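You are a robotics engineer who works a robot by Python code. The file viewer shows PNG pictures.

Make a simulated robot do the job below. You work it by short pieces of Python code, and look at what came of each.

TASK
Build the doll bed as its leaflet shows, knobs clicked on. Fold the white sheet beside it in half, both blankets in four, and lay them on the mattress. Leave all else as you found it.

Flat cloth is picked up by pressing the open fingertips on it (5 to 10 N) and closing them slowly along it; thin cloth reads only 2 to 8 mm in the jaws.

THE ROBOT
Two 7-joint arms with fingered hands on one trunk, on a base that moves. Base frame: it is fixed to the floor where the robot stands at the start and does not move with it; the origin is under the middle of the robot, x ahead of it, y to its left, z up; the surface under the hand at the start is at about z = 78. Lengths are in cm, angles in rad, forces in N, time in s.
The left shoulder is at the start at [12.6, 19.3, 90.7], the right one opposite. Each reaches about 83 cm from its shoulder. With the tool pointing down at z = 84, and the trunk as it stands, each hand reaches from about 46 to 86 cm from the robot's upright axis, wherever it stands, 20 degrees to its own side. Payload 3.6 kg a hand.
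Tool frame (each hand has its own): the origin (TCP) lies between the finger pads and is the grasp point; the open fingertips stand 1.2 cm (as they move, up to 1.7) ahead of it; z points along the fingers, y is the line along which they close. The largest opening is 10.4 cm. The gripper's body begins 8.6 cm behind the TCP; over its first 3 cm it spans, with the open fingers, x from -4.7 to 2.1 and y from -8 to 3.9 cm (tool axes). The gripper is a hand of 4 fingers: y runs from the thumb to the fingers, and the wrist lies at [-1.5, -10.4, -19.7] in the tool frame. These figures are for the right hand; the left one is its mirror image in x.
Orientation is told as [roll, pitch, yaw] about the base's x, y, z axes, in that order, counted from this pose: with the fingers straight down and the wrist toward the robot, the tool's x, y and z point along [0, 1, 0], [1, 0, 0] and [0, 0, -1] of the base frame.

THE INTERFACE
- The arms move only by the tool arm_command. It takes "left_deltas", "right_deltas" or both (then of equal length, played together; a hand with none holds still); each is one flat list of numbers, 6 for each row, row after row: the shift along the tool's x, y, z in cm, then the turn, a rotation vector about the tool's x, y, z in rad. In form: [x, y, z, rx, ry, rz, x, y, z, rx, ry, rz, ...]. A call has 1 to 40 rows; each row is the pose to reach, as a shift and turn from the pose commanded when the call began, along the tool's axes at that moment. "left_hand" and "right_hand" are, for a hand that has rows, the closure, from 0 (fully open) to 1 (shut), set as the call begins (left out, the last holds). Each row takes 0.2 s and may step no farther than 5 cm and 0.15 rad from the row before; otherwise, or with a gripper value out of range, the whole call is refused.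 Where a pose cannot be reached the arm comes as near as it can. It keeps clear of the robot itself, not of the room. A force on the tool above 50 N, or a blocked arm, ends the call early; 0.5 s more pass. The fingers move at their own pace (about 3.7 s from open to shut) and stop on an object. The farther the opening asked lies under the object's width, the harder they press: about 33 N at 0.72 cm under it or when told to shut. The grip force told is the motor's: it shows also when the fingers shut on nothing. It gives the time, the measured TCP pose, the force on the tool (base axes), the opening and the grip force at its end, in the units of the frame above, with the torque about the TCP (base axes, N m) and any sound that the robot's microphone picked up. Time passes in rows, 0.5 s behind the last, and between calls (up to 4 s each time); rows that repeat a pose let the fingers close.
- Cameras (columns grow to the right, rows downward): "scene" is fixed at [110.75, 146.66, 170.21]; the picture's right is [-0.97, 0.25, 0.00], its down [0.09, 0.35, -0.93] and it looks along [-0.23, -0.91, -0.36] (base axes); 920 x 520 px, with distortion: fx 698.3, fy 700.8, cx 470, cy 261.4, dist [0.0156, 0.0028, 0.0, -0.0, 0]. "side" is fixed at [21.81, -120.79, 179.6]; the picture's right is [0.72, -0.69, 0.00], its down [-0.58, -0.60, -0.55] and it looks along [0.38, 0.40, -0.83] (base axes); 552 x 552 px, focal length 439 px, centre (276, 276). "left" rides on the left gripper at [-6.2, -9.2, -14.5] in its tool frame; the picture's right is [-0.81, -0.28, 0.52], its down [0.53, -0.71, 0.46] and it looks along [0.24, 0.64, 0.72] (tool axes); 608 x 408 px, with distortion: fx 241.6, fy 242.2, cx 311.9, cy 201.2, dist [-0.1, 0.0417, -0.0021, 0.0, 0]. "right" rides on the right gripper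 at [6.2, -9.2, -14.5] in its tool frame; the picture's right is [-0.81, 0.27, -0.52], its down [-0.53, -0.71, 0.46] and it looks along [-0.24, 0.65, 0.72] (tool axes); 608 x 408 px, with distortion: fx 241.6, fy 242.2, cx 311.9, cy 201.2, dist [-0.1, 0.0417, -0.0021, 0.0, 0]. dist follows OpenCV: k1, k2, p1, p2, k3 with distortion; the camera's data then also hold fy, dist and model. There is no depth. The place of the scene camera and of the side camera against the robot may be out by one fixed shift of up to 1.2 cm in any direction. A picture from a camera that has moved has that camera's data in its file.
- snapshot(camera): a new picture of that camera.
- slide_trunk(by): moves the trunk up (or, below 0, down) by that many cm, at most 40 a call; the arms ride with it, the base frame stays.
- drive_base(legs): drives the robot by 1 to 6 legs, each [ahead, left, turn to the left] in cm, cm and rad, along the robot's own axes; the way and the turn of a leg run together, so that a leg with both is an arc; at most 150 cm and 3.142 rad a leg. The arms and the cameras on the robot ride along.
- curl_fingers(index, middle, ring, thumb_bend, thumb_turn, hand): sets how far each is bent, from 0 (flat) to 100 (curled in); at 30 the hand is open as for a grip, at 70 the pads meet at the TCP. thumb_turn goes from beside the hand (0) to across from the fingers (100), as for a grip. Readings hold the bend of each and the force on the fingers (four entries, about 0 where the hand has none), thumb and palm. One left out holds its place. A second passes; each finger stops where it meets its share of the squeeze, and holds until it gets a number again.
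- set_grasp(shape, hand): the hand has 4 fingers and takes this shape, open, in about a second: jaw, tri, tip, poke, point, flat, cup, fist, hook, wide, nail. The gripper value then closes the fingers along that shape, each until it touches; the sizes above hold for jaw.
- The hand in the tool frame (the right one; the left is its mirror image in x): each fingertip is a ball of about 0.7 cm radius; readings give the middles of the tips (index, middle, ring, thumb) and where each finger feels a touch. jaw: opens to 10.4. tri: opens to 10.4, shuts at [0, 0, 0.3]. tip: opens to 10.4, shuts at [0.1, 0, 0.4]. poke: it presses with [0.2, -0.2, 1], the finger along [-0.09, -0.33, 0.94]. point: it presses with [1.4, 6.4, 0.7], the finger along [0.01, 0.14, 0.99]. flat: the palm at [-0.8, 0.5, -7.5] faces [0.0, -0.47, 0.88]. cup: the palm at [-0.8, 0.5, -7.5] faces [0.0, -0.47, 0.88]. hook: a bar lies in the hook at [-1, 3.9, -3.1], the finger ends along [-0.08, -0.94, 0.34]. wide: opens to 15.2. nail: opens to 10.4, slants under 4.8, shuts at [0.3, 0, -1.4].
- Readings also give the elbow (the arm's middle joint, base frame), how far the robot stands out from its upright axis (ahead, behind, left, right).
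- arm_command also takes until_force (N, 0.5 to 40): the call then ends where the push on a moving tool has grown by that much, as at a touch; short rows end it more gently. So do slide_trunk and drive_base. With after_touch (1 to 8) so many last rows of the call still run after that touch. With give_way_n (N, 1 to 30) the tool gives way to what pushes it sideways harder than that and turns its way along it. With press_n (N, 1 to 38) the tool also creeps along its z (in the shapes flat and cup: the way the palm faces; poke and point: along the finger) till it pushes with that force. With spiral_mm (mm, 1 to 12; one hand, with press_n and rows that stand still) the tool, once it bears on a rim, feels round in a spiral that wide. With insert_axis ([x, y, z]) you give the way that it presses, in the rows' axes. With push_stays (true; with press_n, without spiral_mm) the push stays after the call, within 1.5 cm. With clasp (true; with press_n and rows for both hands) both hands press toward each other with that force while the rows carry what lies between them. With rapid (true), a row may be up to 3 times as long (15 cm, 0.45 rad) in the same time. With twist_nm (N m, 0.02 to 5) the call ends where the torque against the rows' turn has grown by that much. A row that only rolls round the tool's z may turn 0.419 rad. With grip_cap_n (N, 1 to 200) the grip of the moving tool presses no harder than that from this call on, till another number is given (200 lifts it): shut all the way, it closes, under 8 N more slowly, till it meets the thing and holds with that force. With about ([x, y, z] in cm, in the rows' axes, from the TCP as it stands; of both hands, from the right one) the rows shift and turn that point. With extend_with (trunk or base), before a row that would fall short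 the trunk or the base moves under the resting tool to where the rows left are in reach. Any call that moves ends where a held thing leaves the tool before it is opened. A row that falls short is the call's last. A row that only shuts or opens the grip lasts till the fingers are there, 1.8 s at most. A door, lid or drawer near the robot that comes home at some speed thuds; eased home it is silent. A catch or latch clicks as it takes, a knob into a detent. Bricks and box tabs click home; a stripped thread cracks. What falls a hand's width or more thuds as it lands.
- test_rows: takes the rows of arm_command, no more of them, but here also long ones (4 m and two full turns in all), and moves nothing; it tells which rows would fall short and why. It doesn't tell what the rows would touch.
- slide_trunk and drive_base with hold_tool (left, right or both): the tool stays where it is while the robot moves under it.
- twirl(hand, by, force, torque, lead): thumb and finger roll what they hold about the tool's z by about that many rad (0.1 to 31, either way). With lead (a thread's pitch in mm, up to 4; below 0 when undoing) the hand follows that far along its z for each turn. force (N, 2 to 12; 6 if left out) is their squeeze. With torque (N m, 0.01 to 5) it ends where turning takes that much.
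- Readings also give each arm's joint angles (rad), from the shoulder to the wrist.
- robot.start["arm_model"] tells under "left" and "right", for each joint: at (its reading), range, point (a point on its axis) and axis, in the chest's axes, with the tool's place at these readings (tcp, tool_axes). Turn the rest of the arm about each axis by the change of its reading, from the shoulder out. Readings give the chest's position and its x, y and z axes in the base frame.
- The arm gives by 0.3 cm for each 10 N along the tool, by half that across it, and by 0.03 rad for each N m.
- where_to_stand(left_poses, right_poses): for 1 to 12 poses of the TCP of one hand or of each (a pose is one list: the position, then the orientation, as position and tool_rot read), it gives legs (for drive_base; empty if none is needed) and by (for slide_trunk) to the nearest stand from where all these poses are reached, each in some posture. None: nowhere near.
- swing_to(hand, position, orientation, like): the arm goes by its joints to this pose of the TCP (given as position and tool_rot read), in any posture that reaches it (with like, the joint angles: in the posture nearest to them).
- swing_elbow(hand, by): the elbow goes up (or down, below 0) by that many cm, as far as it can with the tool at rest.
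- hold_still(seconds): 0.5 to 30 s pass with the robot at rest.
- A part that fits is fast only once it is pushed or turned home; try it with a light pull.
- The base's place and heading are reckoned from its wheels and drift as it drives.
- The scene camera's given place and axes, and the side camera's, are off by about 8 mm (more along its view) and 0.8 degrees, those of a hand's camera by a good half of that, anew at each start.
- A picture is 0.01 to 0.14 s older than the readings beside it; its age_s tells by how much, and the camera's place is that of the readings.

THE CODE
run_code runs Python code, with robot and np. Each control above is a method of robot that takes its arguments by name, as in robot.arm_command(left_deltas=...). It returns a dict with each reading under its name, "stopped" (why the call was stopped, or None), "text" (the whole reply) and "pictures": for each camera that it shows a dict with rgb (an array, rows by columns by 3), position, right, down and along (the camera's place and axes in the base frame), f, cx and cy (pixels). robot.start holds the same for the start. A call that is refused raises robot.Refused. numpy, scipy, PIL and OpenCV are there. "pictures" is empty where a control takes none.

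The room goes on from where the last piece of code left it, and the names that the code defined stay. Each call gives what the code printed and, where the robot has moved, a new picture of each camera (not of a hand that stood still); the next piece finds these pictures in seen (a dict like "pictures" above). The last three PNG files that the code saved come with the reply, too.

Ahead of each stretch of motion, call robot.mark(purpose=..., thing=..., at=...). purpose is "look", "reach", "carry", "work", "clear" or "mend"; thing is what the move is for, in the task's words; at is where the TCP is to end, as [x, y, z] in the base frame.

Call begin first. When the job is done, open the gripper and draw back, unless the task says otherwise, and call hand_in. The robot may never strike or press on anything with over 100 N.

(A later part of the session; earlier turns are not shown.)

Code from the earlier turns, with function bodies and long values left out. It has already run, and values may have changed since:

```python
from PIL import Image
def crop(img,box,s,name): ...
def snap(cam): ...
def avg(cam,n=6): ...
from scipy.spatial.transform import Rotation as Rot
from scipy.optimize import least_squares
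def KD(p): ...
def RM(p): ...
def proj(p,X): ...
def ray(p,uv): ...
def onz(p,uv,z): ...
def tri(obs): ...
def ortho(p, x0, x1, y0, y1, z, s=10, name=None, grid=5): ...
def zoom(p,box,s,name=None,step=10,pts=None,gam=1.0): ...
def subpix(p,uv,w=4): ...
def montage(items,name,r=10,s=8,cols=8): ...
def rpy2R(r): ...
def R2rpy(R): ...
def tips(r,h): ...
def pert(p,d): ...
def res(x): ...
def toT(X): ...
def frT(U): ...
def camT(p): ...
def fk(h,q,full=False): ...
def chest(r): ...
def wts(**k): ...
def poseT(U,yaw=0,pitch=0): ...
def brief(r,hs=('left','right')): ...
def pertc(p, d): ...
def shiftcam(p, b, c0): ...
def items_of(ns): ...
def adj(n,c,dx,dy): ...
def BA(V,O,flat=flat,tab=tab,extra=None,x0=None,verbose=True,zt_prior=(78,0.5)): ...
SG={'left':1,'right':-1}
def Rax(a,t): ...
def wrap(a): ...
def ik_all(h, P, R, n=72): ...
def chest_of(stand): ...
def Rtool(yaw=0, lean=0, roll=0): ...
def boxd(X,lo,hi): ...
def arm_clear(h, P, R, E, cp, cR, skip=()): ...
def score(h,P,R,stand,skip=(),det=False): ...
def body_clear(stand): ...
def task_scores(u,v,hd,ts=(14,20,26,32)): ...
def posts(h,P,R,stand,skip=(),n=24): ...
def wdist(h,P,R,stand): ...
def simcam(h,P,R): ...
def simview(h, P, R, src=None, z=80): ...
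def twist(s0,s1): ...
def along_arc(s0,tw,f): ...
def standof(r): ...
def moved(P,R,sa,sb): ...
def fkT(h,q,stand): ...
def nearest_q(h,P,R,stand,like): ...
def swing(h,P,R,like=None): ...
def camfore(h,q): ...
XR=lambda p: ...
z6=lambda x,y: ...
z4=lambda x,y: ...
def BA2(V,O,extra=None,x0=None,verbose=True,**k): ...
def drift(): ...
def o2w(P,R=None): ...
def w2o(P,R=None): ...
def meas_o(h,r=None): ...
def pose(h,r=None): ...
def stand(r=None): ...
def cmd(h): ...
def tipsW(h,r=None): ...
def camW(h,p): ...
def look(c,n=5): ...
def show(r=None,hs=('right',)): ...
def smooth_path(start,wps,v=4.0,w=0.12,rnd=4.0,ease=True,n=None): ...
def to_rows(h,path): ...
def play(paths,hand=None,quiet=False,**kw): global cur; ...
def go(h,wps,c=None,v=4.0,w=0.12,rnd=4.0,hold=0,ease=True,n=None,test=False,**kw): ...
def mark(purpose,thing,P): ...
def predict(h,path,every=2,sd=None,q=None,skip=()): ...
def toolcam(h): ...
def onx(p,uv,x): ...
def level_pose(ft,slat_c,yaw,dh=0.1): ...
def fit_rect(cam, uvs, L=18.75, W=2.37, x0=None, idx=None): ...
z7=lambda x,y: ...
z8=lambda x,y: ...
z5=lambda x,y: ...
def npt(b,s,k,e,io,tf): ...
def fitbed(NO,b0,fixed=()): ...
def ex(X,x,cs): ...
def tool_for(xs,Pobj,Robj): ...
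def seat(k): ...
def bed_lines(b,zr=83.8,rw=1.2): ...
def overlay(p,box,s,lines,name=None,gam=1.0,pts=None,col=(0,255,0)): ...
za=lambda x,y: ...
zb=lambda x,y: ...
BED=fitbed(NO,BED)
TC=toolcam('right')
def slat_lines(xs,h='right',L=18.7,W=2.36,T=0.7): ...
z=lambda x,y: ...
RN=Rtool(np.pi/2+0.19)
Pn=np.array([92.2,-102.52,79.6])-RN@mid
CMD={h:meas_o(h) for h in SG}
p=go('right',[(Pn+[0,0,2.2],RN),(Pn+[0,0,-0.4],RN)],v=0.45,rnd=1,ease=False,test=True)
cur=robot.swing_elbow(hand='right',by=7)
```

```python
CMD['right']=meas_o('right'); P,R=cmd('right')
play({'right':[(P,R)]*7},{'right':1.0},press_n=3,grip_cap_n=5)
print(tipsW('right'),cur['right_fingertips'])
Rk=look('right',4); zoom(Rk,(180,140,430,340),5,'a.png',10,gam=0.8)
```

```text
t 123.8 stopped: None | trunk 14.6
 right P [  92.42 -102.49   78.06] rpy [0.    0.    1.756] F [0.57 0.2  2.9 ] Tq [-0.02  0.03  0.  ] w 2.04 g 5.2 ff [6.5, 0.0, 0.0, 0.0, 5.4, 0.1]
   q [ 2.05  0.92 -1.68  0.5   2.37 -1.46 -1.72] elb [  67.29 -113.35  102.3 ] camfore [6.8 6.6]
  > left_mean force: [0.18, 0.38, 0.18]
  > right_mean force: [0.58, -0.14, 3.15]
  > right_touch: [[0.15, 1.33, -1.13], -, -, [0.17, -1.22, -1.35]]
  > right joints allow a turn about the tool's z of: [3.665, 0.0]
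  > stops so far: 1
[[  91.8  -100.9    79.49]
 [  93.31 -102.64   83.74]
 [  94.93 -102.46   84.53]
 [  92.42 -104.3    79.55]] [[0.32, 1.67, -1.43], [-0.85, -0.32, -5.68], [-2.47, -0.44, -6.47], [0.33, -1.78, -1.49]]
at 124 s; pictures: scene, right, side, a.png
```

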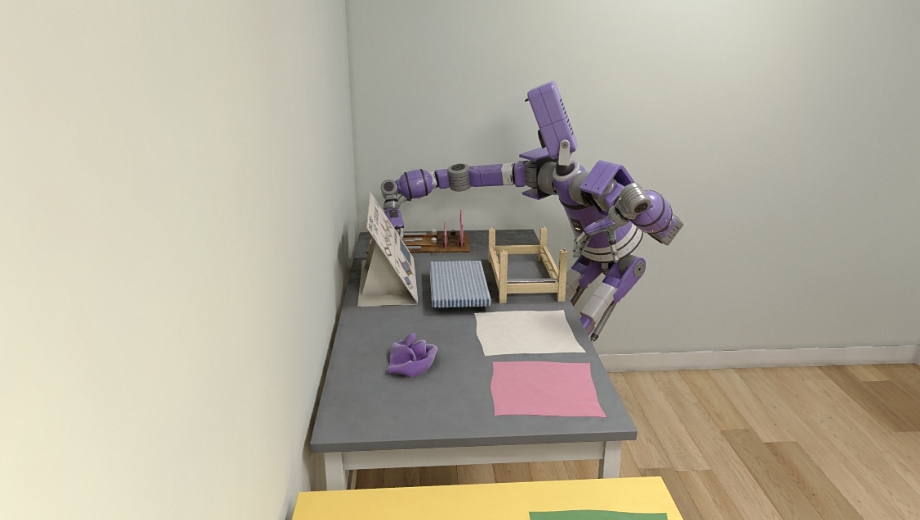

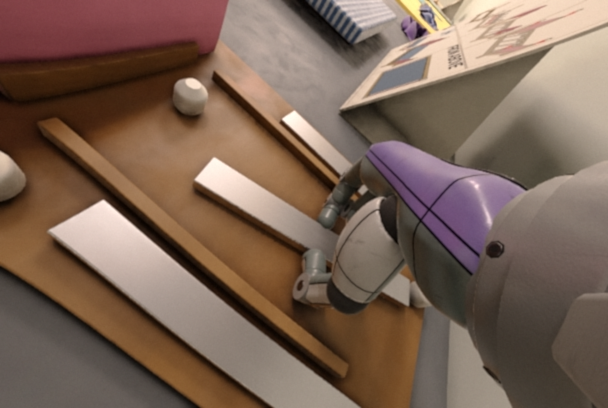

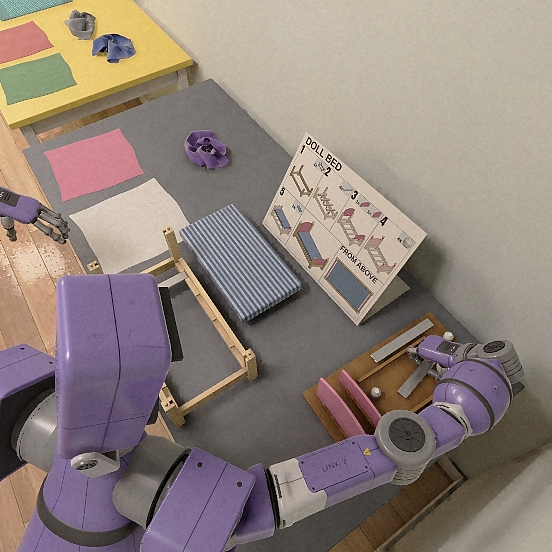

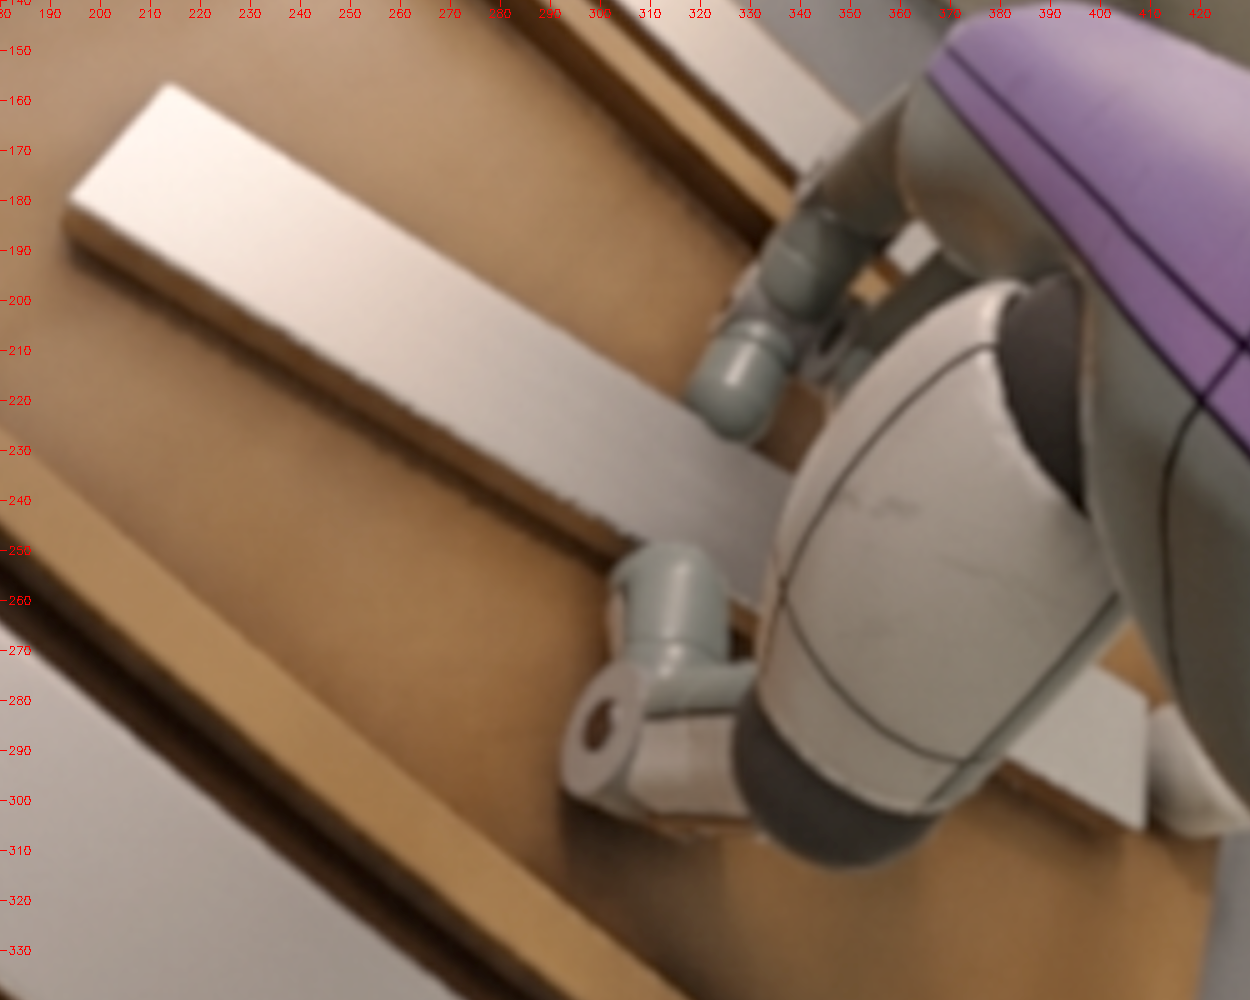

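```python
mark('carry','second slat',[91.8,-102.6,80.6])
P,R=cmd('right')
go('right',[(P+[-0.1,0,0.8],R),(P+[-0.6,-0.1,2.6],R)],v=0.6,rnd=0.5,hold=1)
print(cur['right_fingertips'])
Rk=look('right',5); zoom(Rk,(180,140,430,340),5,'a.png',10,gam=0.8)
```

```text
t 125.4 stopped: None | trunk 14.6
 right P [  91.81 -102.54   80.61] rpy [0.    0.002 1.756] F [ 0.03 -0.2   0.3 ] Tq [ 0.    0.   -0.01] w 2.01 g 5.1 ff [4.5, 0.0, 0.1, 0.0, 4.8, 0.0]
   q [ 2.11  1.   -1.67  0.66  2.32 -1.45 -1.63] elb [  66.68 -115.69  103.8 ] camfore [7.  6.4]
  > right_touch: [[0.16, 1.19, -1.27], -, -, [0.2, -1.16, -1.28]]
  > right joints allow a turn about the tool's z of: [3.84, -0.175]
  > stops so far: 1
[[0.32, 1.67, -1.43], [-0.85, -0.32, -5.68], [-2.47, -0.44, -6.47], [0.33, -1.78, -1.49]]
at 125 s; pictures: scene, right, side, a.png
```

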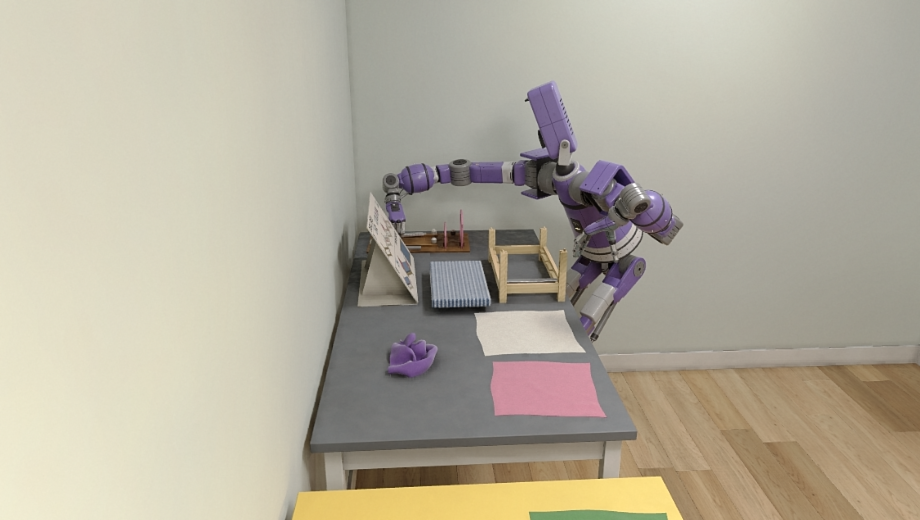

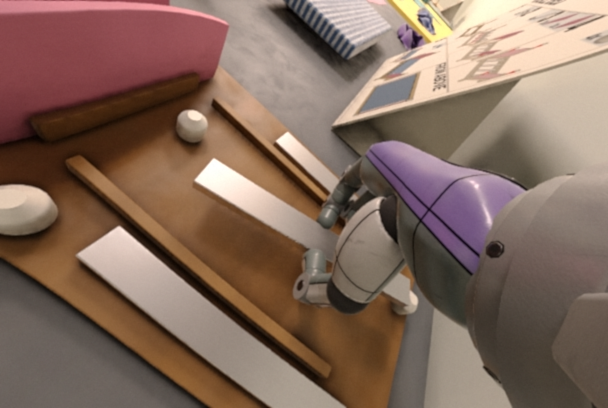

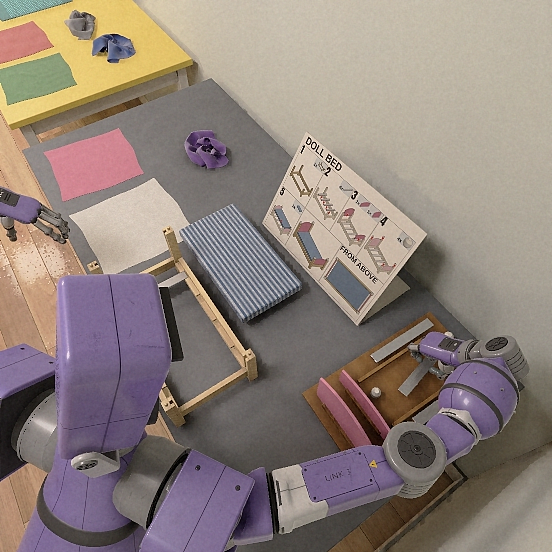

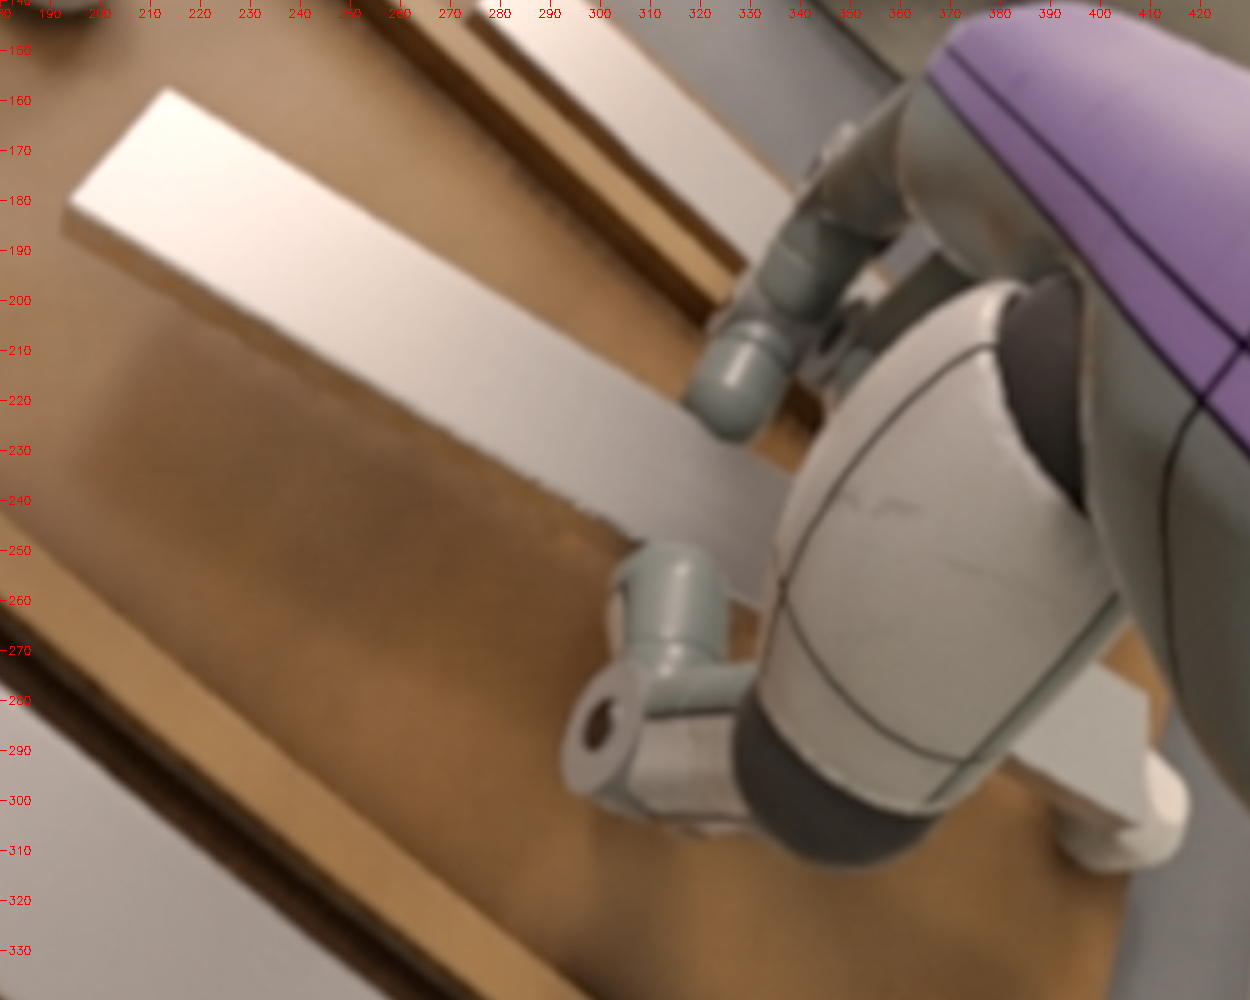

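```python
z=lambda x,y:(180+x/5,140+y/5)
xs,e=fit_rect(TC,[z(168,86),z(65,201),z(1145,830),z(1149,698)],L=18.7,x0=[0,0,-1.4,0,0,0]); print(xs[:3],np.degrees(xs[3:]),e)
Ph,Rh=tool_for(xs,seat(2)+[0,0,85.6],Rtool(np.pi/2+BED[2])); print(Ph,R2rpy(Rh))
wp=[([90,-100,88],None),([78,-86,93.5],Rh),([62,-68,93],Rh),(Ph+[1,-1,4],Rh),(Ph,Rh)]
p=go('right',wp,v=3.0,rnd=6,test=True); predict('right',p+smooth_path(p[-1],[(Ph-[0,0,2.7],Rh)],n=1),3)
```

```text
[ 0.29  0.12 -1.39] [ 0.23 -0.82 -0.25] 0.20097428141482965
[ 47.96 -57.8   84.2 ] [ 0.01 -0.    1.56]
30 every row is in reach
right fingertips at the last pose, as now bent (base frame): [[37.2, -65.3, 85.6], [38.1, -67.5, 89.8], [39.6, -68.0, 90.5], [36.6, -68.7, 85.6]]
0 [  91.76 -102.5    80.91] [ 2.11  1.02 -1.66  0.71  2.31 -1.44 -1.6 ] elb [  66.69 -116.54  103.92] room 7.0 self 14.8 dq 0.05 cam [7.  6.4]
3 [  90.83 -101.18   84.66] [ 2.2   1.07 -1.65  0.85  2.26 -1.44 -1.47] elb [  66.13 -118.    105.52] room 8.5 self 15.4 dq 0.06 cam [7.2 6.1]
6 [ 87.11 -96.63  89.32] [ 2.3   1.16 -1.62  1.2   2.18 -1.36 -1.15] elb [  64.77 -120.62  107.07] room 5.9 self 16.2 dq 0.15 cam [6.7 6.7]
9 [ 81.62 -90.22  91.84] [ 2.4   1.19 -1.68  1.55  2.09 -1.19 -0.77] elb [  64.11 -121.56  108.33] room 4.9 self 16.5 dq 0.13 cam [4.6 8.3]
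12 [ 76.   -83.75  93.44] [ 2.49  1.13 -1.72  1.78  1.98 -1.07 -0.41] elb [  64.81 -120.    109.85] room 6.5 self 16.0 dq 0.10 cam [2.  9.3]
15 [ 70.15 -77.17  93.25] [ 2.48  0.99 -1.71  1.92  1.84 -0.98 -0.1 ] elb [  66.41 -116.07  110.91] room 10.4 self 14.7 dq 0.10 cam [-0.4  9.5]
18 [ 64.3  -70.59  93.07] [ 2.47  0.79 -1.69  1.97  1.68 -0.93  0.21] elb [  67.77 -110.02  112.07] room 12.8 self 12.6 dq 0.10 cam [-2.6  9.1]
21 [ 57.82 -65.05  91.46] [ 2.45  0.57 -1.69  2.    1.49 -0.91  0.52] elb [  67.98 -103.24  112.48] room 12.6 self 10.1 dq 0.11 cam [-4.6  8.3]
24 [ 50.96 -60.21  88.94] [ 2.41  0.33 -1.7   1.98  1.31 -0.92  0.8 ] elb [ 66.68 -95.86 111.98] room 12.1 self 7.2 dq 0.08 cam [-6.3  7.1]
27 [ 48.22 -58.06  85.23] [ 2.32  0.22 -1.73  1.94  1.16 -0.93  0.9 ] elb [ 65.8  -92.38 109.44] room 8.4 self 5.7 dq 0.04 cam [-6.8  6.6]
30 [ 47.96 -57.8   81.5 ] [ 2.24  0.2  -1.77  1.93  1.05 -0.91  0.94] elb [ 65.75 -91.75 106.8 ] room 4.7 self 5.3 dq 0.08 cam [-7.   6.4]
at 125 s; pictures: scene, side
```

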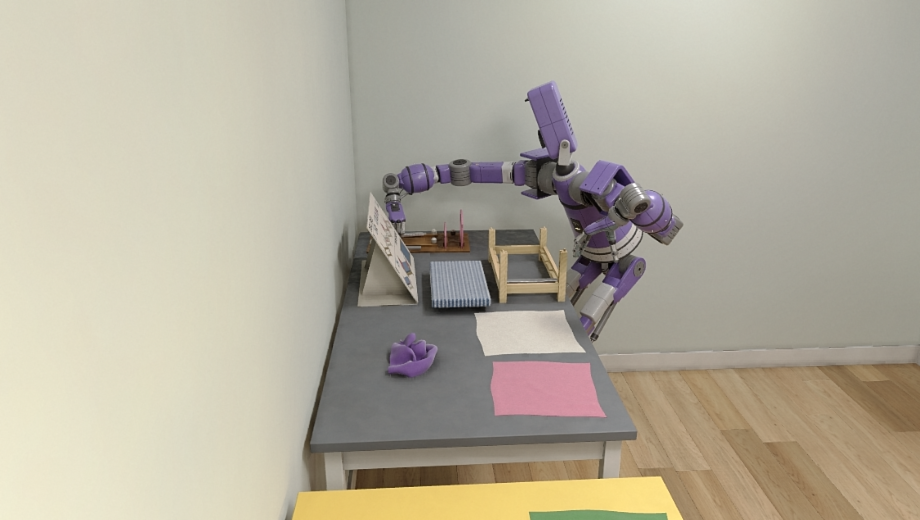

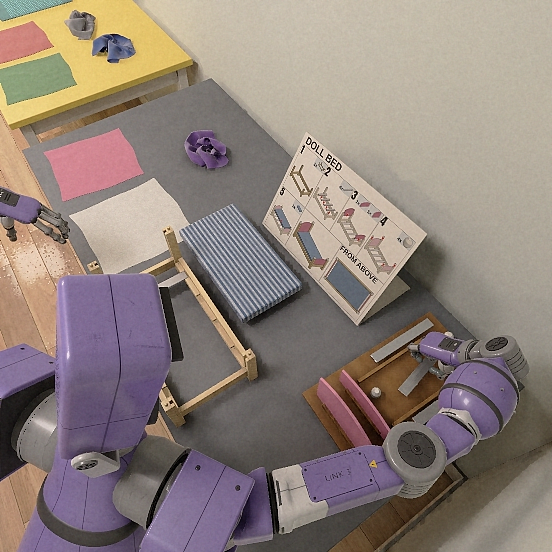

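```python
mark('carry','second slat',Ph-[0,0,2.7])
wp[-1]=(Ph+[0,0,0.3],Rh)
go('right',wp,v=3.0,rnd=6)
def check_slat(name='a.png',n=6):
    Rk=look('right',n); sl=slat_lines(xs)
    c=proj(Rk,[(sl[0][0]+sl[0][1])/2,(sl[2][0]+sl[2][1])/2]).astype(int)
    bx=[(a-32,b-34,a+38,b+46) for a,b in c]
    Image.fromarray(np.vstack([np.hstack([overlay(Rk,b,8,sl) for b in bx]),np.hstack([overlay(Rk,b,8,bed_lines(BED,84.05),col=(0,0,255)) for b in bx])])).save(name)
    return Rk
BED[3]=9.43
Rk=check_slat()
```

```text
t 131.7 stopped: None | trunk 14.7
 right P [ 47.9  -57.84  84.39] rpy [ 0.012 -0.007  1.567] F [0.06 0.21 0.2 ] Tq [-0.05  0.01  0.01] w 1.92 g 5.0 ff [4.5, 0.0, 0.1, 0.1, 4.4, 0.0]
   q [ 2.42  0.2  -1.85  1.95  1.16 -0.81  0.98] elb [ 64.86 -91.65 112.  ] camfore [-7.3  6.1]
  > right_touch: [[0.11, 1.1, -1.08], -, -, [0.29, -1.25, -1.31]]
  > right joints allow a turn about the tool's z of: [1.92, -2.269]
  > stops so far: 1
slat top corners [[ 38.27 -56.56  85.77]
 [ 38.27 -58.92  85.76]
 [ 56.97 -58.9   85.81]
 [ 56.97 -56.54  85.81]]
at 132 s; pictures: scene, right, side, a.png
```

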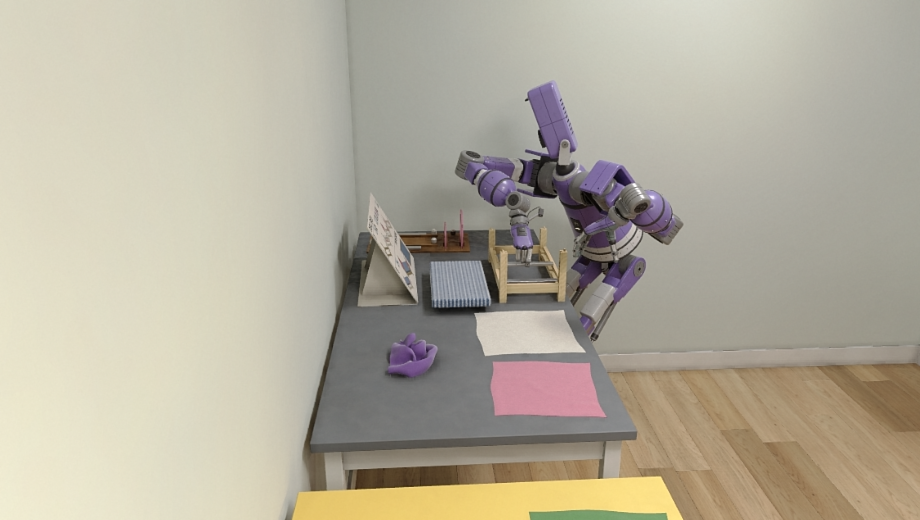

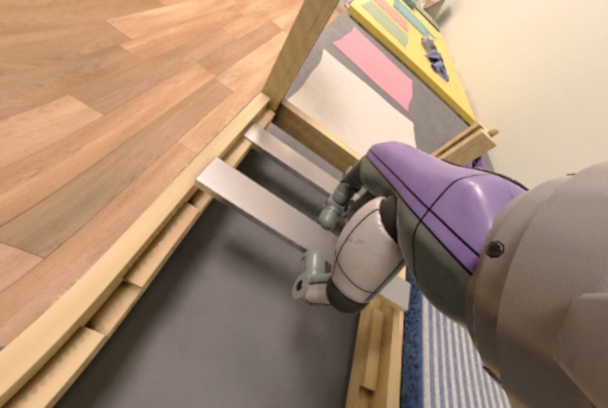

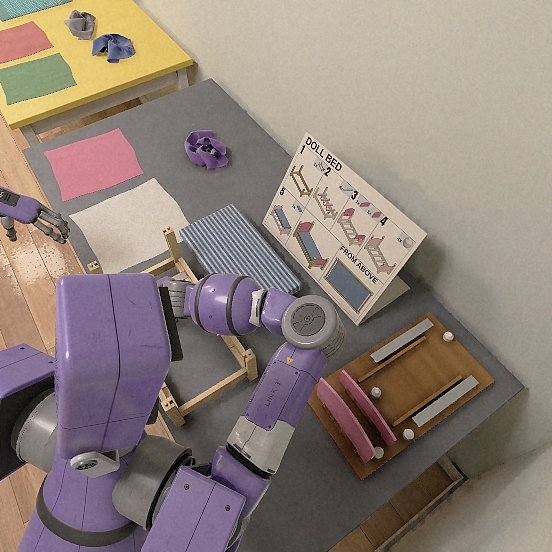

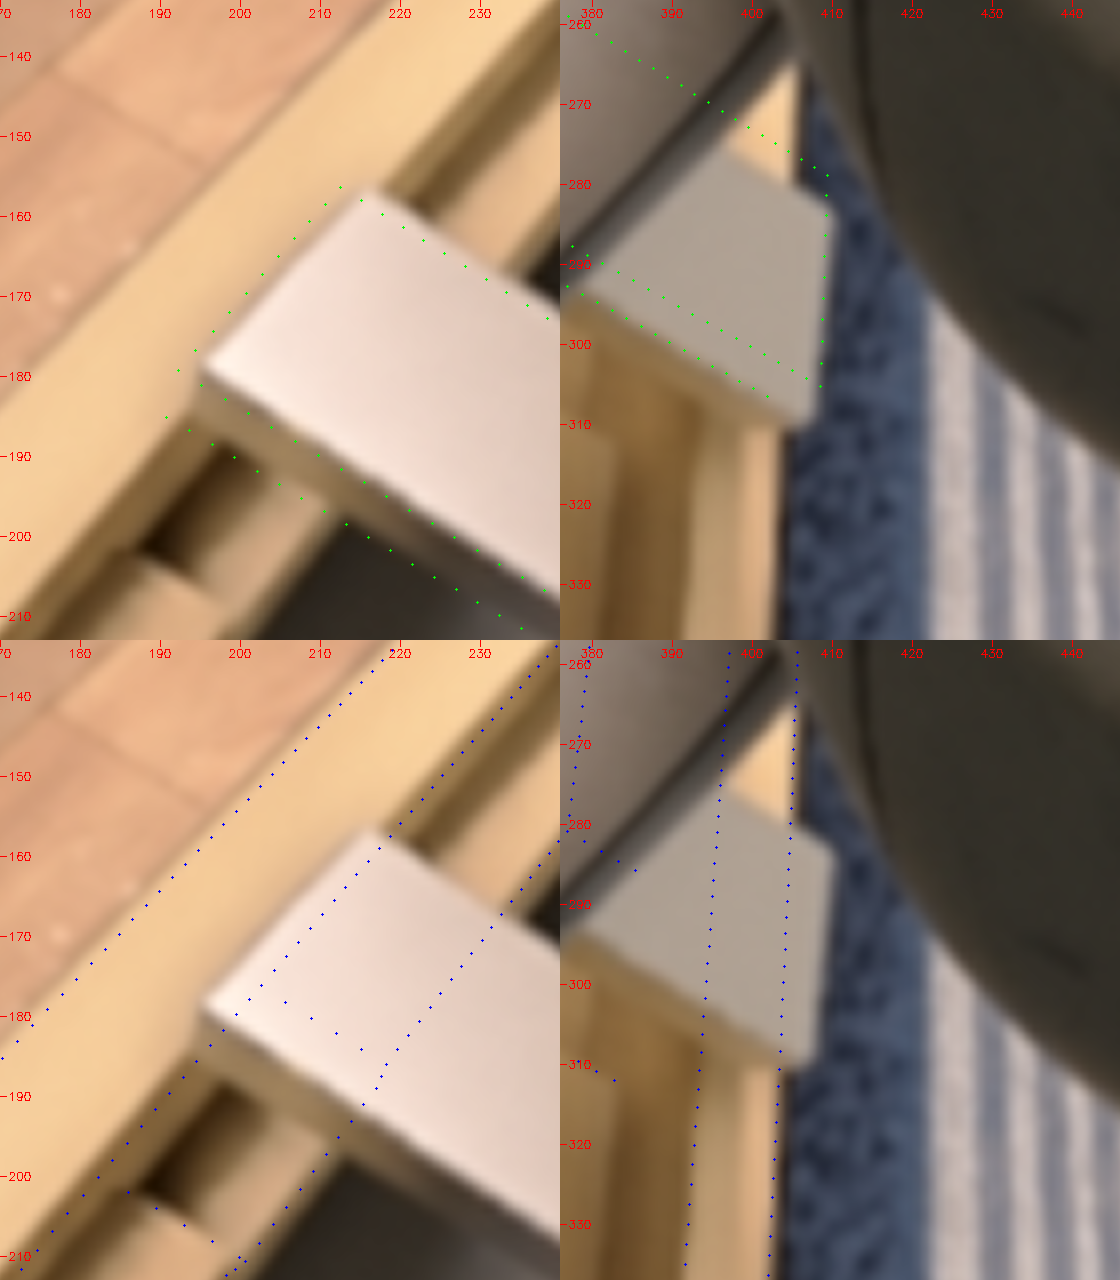

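```python
def fit_slat(uvs,ycen=None,x0=None,L=18.7,W=2.37):
    M=np.array([[L/2,W/2,0],[L/2,-W/2,0],[-L/2,-W/2,0],[-L/2,W/2,0]])
    def f(x):
        r=list((proj(TC,M@Rot.from_rotvec(x[3:]).as_matrix().T+x[:3])-np.array(uvs)).ravel()/0.3)
        if ycen is not None: r.append((x[1]-ycen)/0.04)
        return r
    s=least_squares(f,x0); print(s.x[:3],np.degrees(s.x[3:]),np.round(s.fun,1)); return s.x
xs=fit_slat([(215.8,155.8),(194.7,178.3),(407.7,310.2),(410.3,283)],-0.07,xs)
CMD['right']=meas_o('right')
Ph,Rh=tool_for(xs,seat(2)+[0,0,84.95],Rtool(np.pi/2+BED[2])); print(Ph,R2rpy(Rh))
go('right',[(Ph,Rh)],v=0.5,w=0.03,until_force=2)
Rk=check_slat()
```

```text
[ 0.23  0.   -1.44] [-1.7  -0.08  0.91] [-0.3 -1.3 -0.1  1.2  1.  -0.3 -0.8  1.2  1.8]
[ 47.92 -57.72  83.51] [0.   0.03 1.58]
t 132.8 stopped: None | trunk 14.7
 right P [ 47.89 -57.74  83.5 ] rpy [0.007 0.031 1.579] F [0.2  0.03 0.2 ] Tq [-0.02  0.03  0.01] w 1.92 g 5.2 ff [4.5, 0.0, 0.0, 0.1, 4.4, 0.0]
   q [ 2.41  0.17 -1.86  1.91  1.21 -0.82  0.93] elb [ 64.52 -90.89 111.8 ] camfore [-7.   6.3]
  > right_touch: [[0.14, 1.12, -1.1], -, -, [0.33, -1.3, -1.32]]
  > right joints allow a turn about the tool's z of: [1.745, -2.269]
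  > stops so far: 1
slat top corners [[ 38.32 -56.45  84.99]
 [ 38.31 -58.81  85.  ]
 [ 57.   -58.95  84.9 ]
 [ 57.02 -56.59  84.89]]
at 133 s; pictures: scene, right, side, a.png
```

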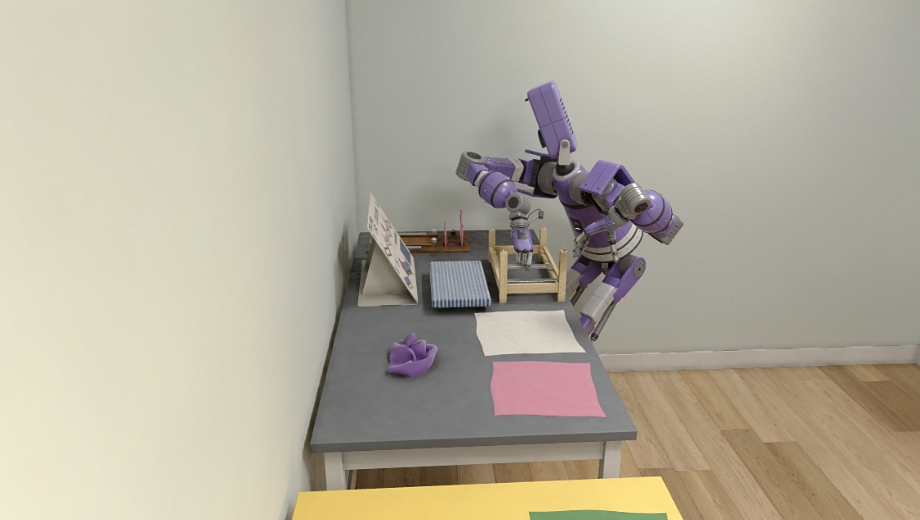

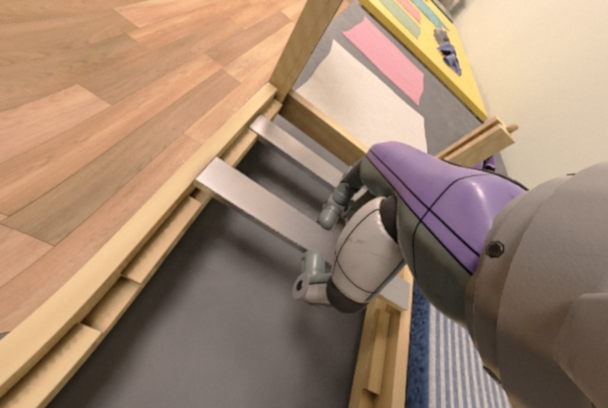

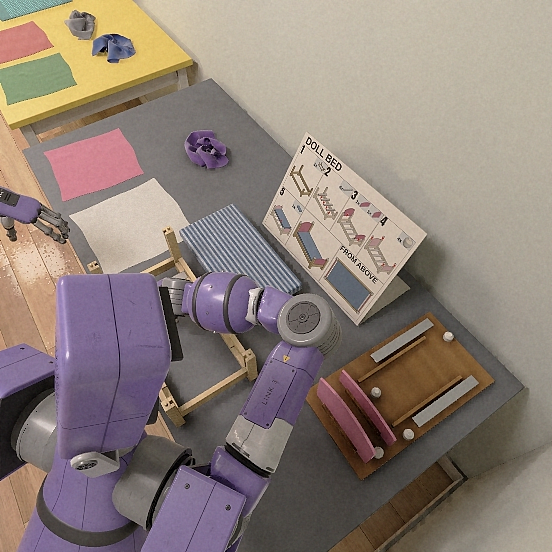

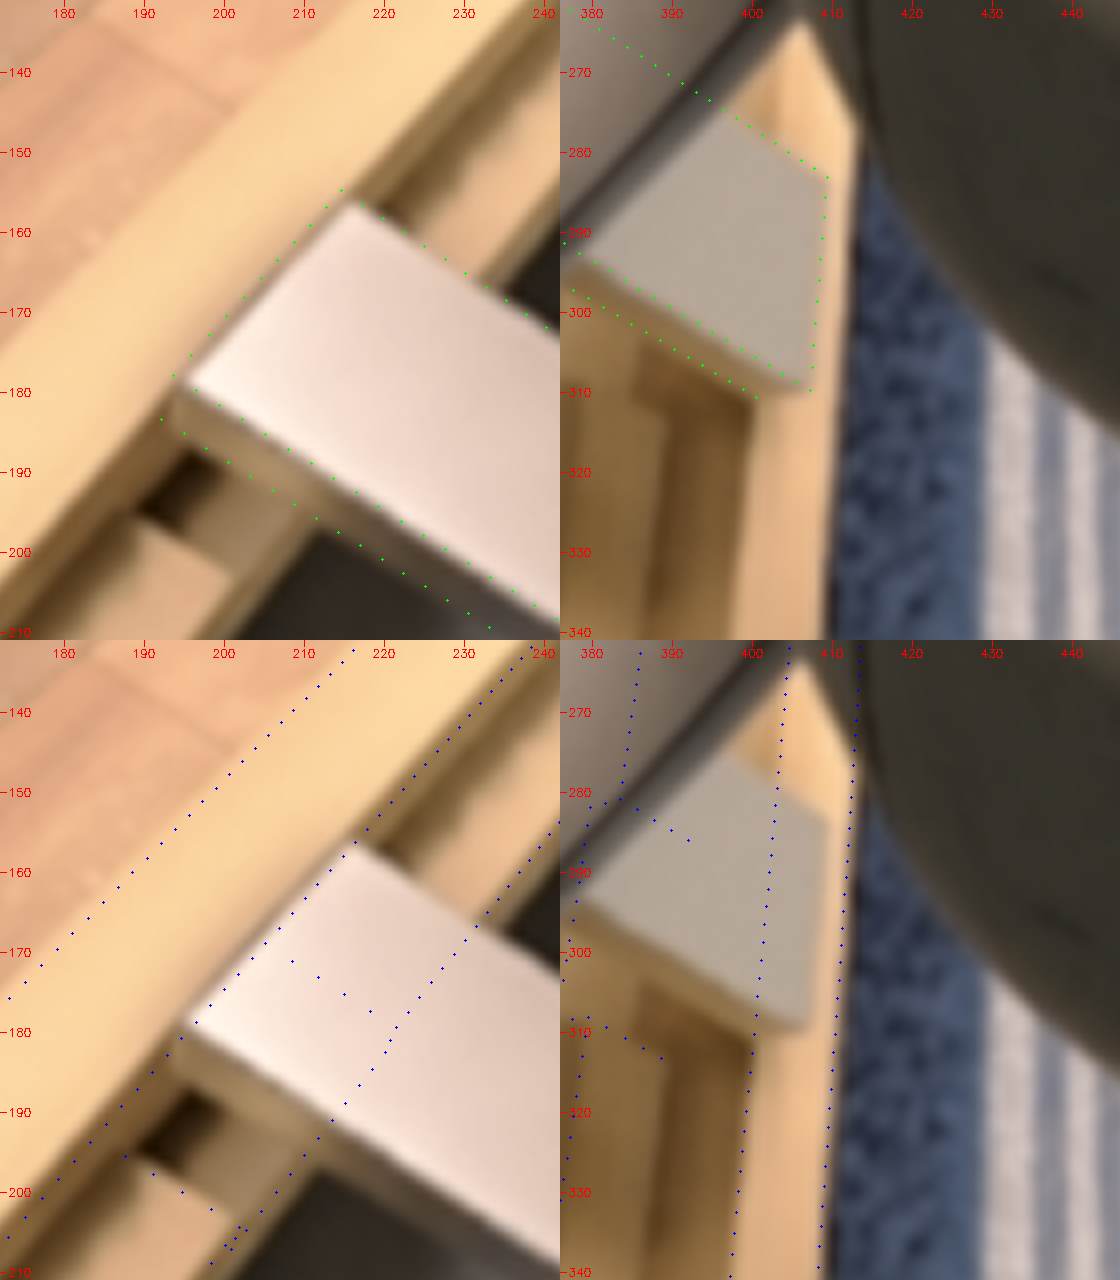

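```python
import inspect
print(Ph, R2rpy(Rh), pose('right'))
mark('carry','slat 2',Ph+[0,0,-2])
r=go('right',[(Ph+[-0.04,0,-2.4],Rh)],v=0.2,ease=False,until_force=1.5)
show()
check_slat()
```

```text
[ 47.92 -57.72  83.51] [0.   0.03 1.58] (array([ 47.89, -57.74,  83.5 ]), array([[-1.  , -0.01, -0.01],
       [-0.01,  1.  , -0.03],
       [ 0.01, -0.03, -1.  ]]))
t 135.9 stopped: stopped in row 13 (right hand): the force on the tool changed by as much as was asked; the commanded pose now lies on the row's line, as far along as the tool got | trunk 14.7
 right P [ 47.89 -57.72  81.51] rpy [0.007 0.03  1.579] F [0.18 0.13 1.1 ] Tq [-0.04  0.02  0.  ] w 1.95 g 5.6 ff [5.8, 0.0, 0.0, 0.0, 5.1, 0.0]
   q [ 2.38  0.16 -1.89  1.9   1.15 -0.8   0.96] elb [ 64.67 -90.56 110.7 ] camfore [-7.2  6.2]
  > right_touch: [[0.08, 1.17, -1.09], -, -, [0.2, -1.34, -1.42]]
  > right joints allow a turn about the tool's z of: [1.745, -2.269]
  > stops so far: 1
  > stopped in row 13 (right hand): the force on the tool changed by as much as was asked; the commanded pose now lies on the row's line, as far along as the tool got
t 135.9 stopped: stopped in row 13 (right hand): the force on the tool changed by as much as was asked; the commanded pose now lies on the row's line, as far along as the tool got | trunk 14.7
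 right P [ 47.89 -57.72  81.51] rpy [0.007 0.03  1.579] F [0.18 0.13 1.1 ] Tq [-0.04  0.02  0.  ] w 1.95 g 5.6 ff [5.8, 0.0, 0.0, 0.0, 5.1, 0.0]
   q [ 2.38  0.16 -1.89  1.9   1.15 -0.8   0.96] elb [ 64.67 -90.56 110.7 ] camfore [-7.2  6.2]
  > right_touch: [[0.08, 1.17, -1.09], -, -, [0.2, -1.34, -1.42]]
  > right joints allow a turn about the tool's z of: [1.745, -2.269]
  > stops so far: 1
  > stopped in row 13 (right hand): the force on the tool changed by as much as was asked; the commanded pose now lies on the row's line, as far along as the tool got
slat top corners [[ 38.33 -56.43  83.01]
 [ 38.31 -58.79  83.01]
 [ 57.01 -58.93  82.91]
 [ 57.03 -56.57  82.91]]
at 136 s; pictures: scene, right, side, a.png
```

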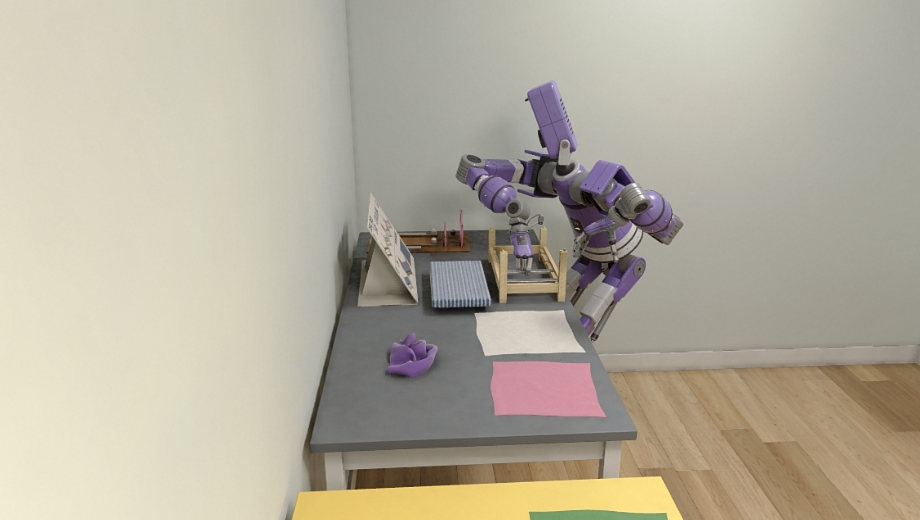

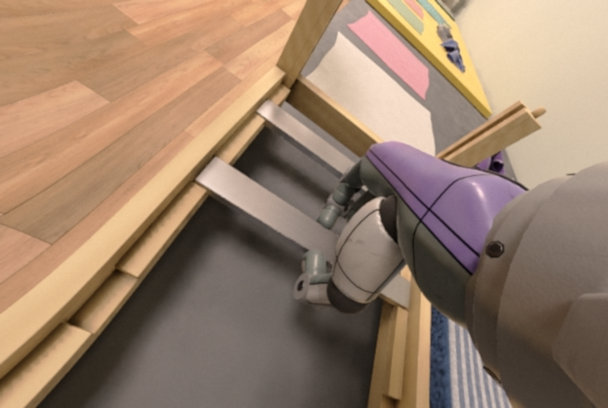

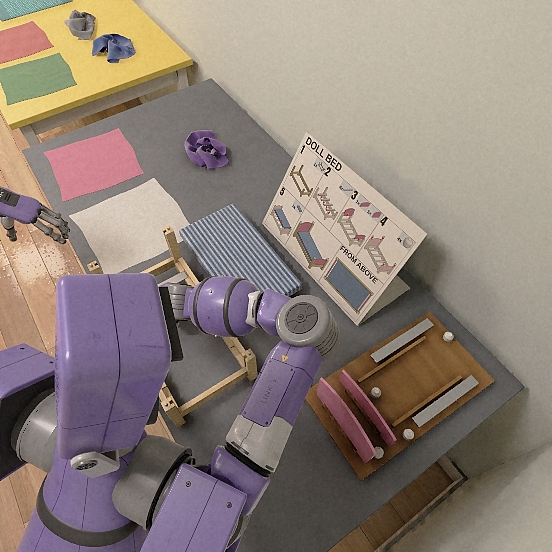

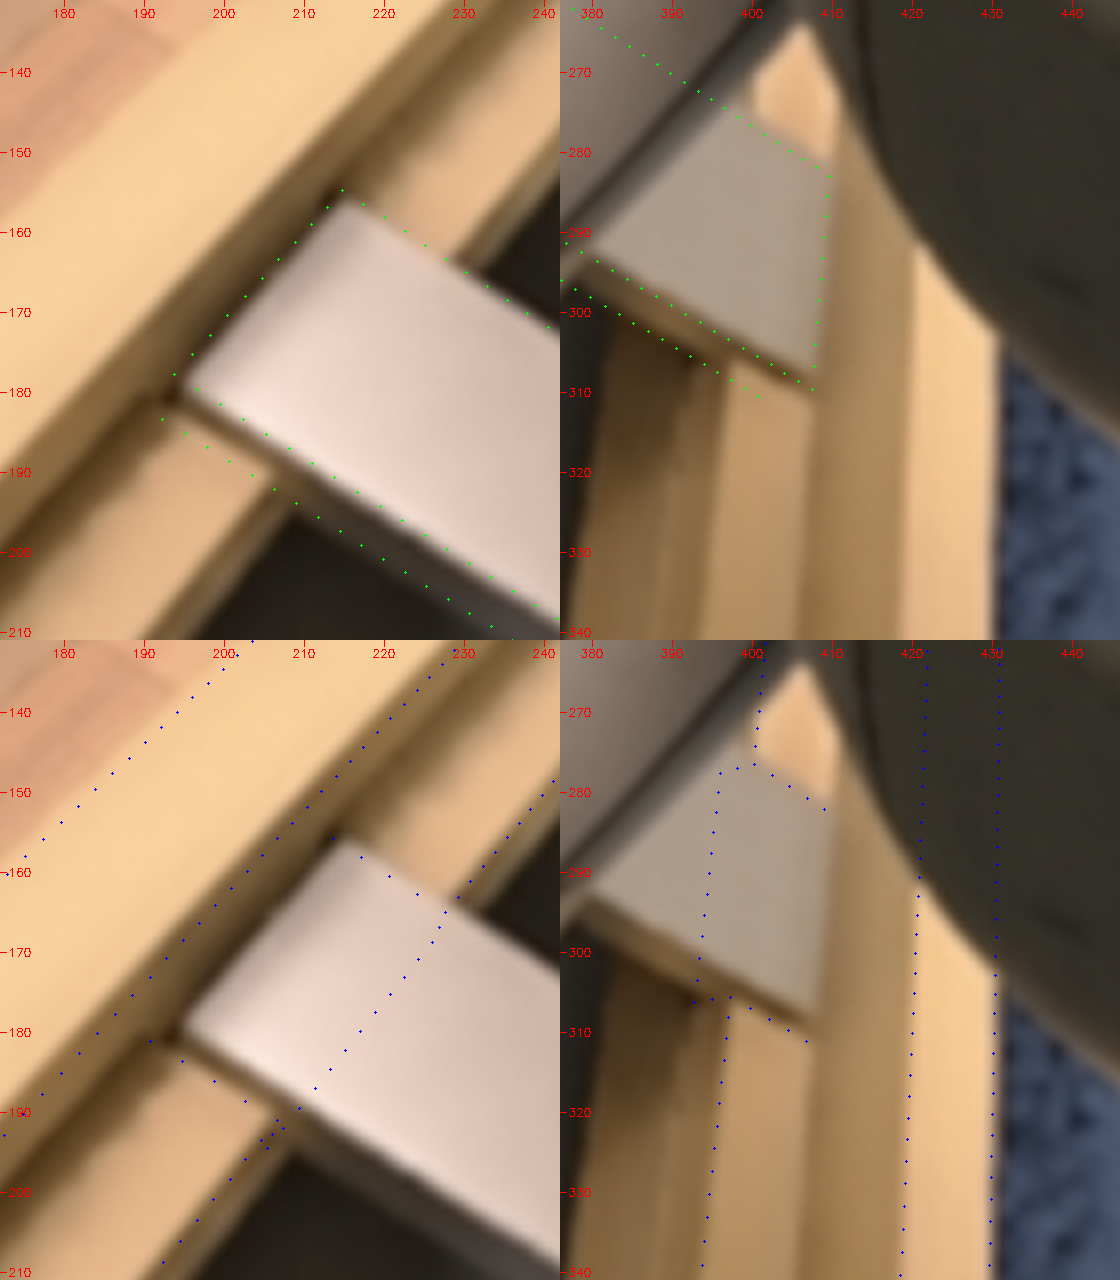

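```python
p=look('right',6)
zoom(p,(270,150,420,330),6,'a.png',step=10)
print({k:v for k,v in cur.items() if k.startswith('right') and k not in('pictures',)})
P0,R0=pose('right')
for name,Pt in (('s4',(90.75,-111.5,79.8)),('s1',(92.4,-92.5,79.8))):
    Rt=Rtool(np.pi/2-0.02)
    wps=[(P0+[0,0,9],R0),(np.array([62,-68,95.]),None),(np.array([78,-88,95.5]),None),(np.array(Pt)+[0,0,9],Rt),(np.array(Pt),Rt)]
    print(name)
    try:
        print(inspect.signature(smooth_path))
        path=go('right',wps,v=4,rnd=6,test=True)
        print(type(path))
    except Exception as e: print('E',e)
```

```text
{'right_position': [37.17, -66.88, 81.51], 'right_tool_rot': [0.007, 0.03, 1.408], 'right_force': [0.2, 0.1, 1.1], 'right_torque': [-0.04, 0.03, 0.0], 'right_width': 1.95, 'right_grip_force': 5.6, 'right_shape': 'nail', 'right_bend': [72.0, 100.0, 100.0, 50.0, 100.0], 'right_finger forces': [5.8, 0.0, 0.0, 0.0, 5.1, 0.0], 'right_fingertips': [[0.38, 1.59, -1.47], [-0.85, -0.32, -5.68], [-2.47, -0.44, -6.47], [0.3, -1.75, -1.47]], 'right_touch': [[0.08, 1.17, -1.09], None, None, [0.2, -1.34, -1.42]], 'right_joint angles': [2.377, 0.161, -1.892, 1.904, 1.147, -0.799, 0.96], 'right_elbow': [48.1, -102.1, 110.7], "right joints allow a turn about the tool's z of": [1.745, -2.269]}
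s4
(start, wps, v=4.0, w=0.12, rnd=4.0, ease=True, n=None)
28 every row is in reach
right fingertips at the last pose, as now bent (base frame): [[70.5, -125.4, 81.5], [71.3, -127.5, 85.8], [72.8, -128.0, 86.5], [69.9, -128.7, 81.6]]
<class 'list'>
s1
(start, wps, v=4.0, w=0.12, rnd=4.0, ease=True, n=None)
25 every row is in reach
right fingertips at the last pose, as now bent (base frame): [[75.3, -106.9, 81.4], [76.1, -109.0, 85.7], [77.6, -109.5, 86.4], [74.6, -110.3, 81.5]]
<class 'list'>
at 136 s; pictures: scene, side, a.png
```

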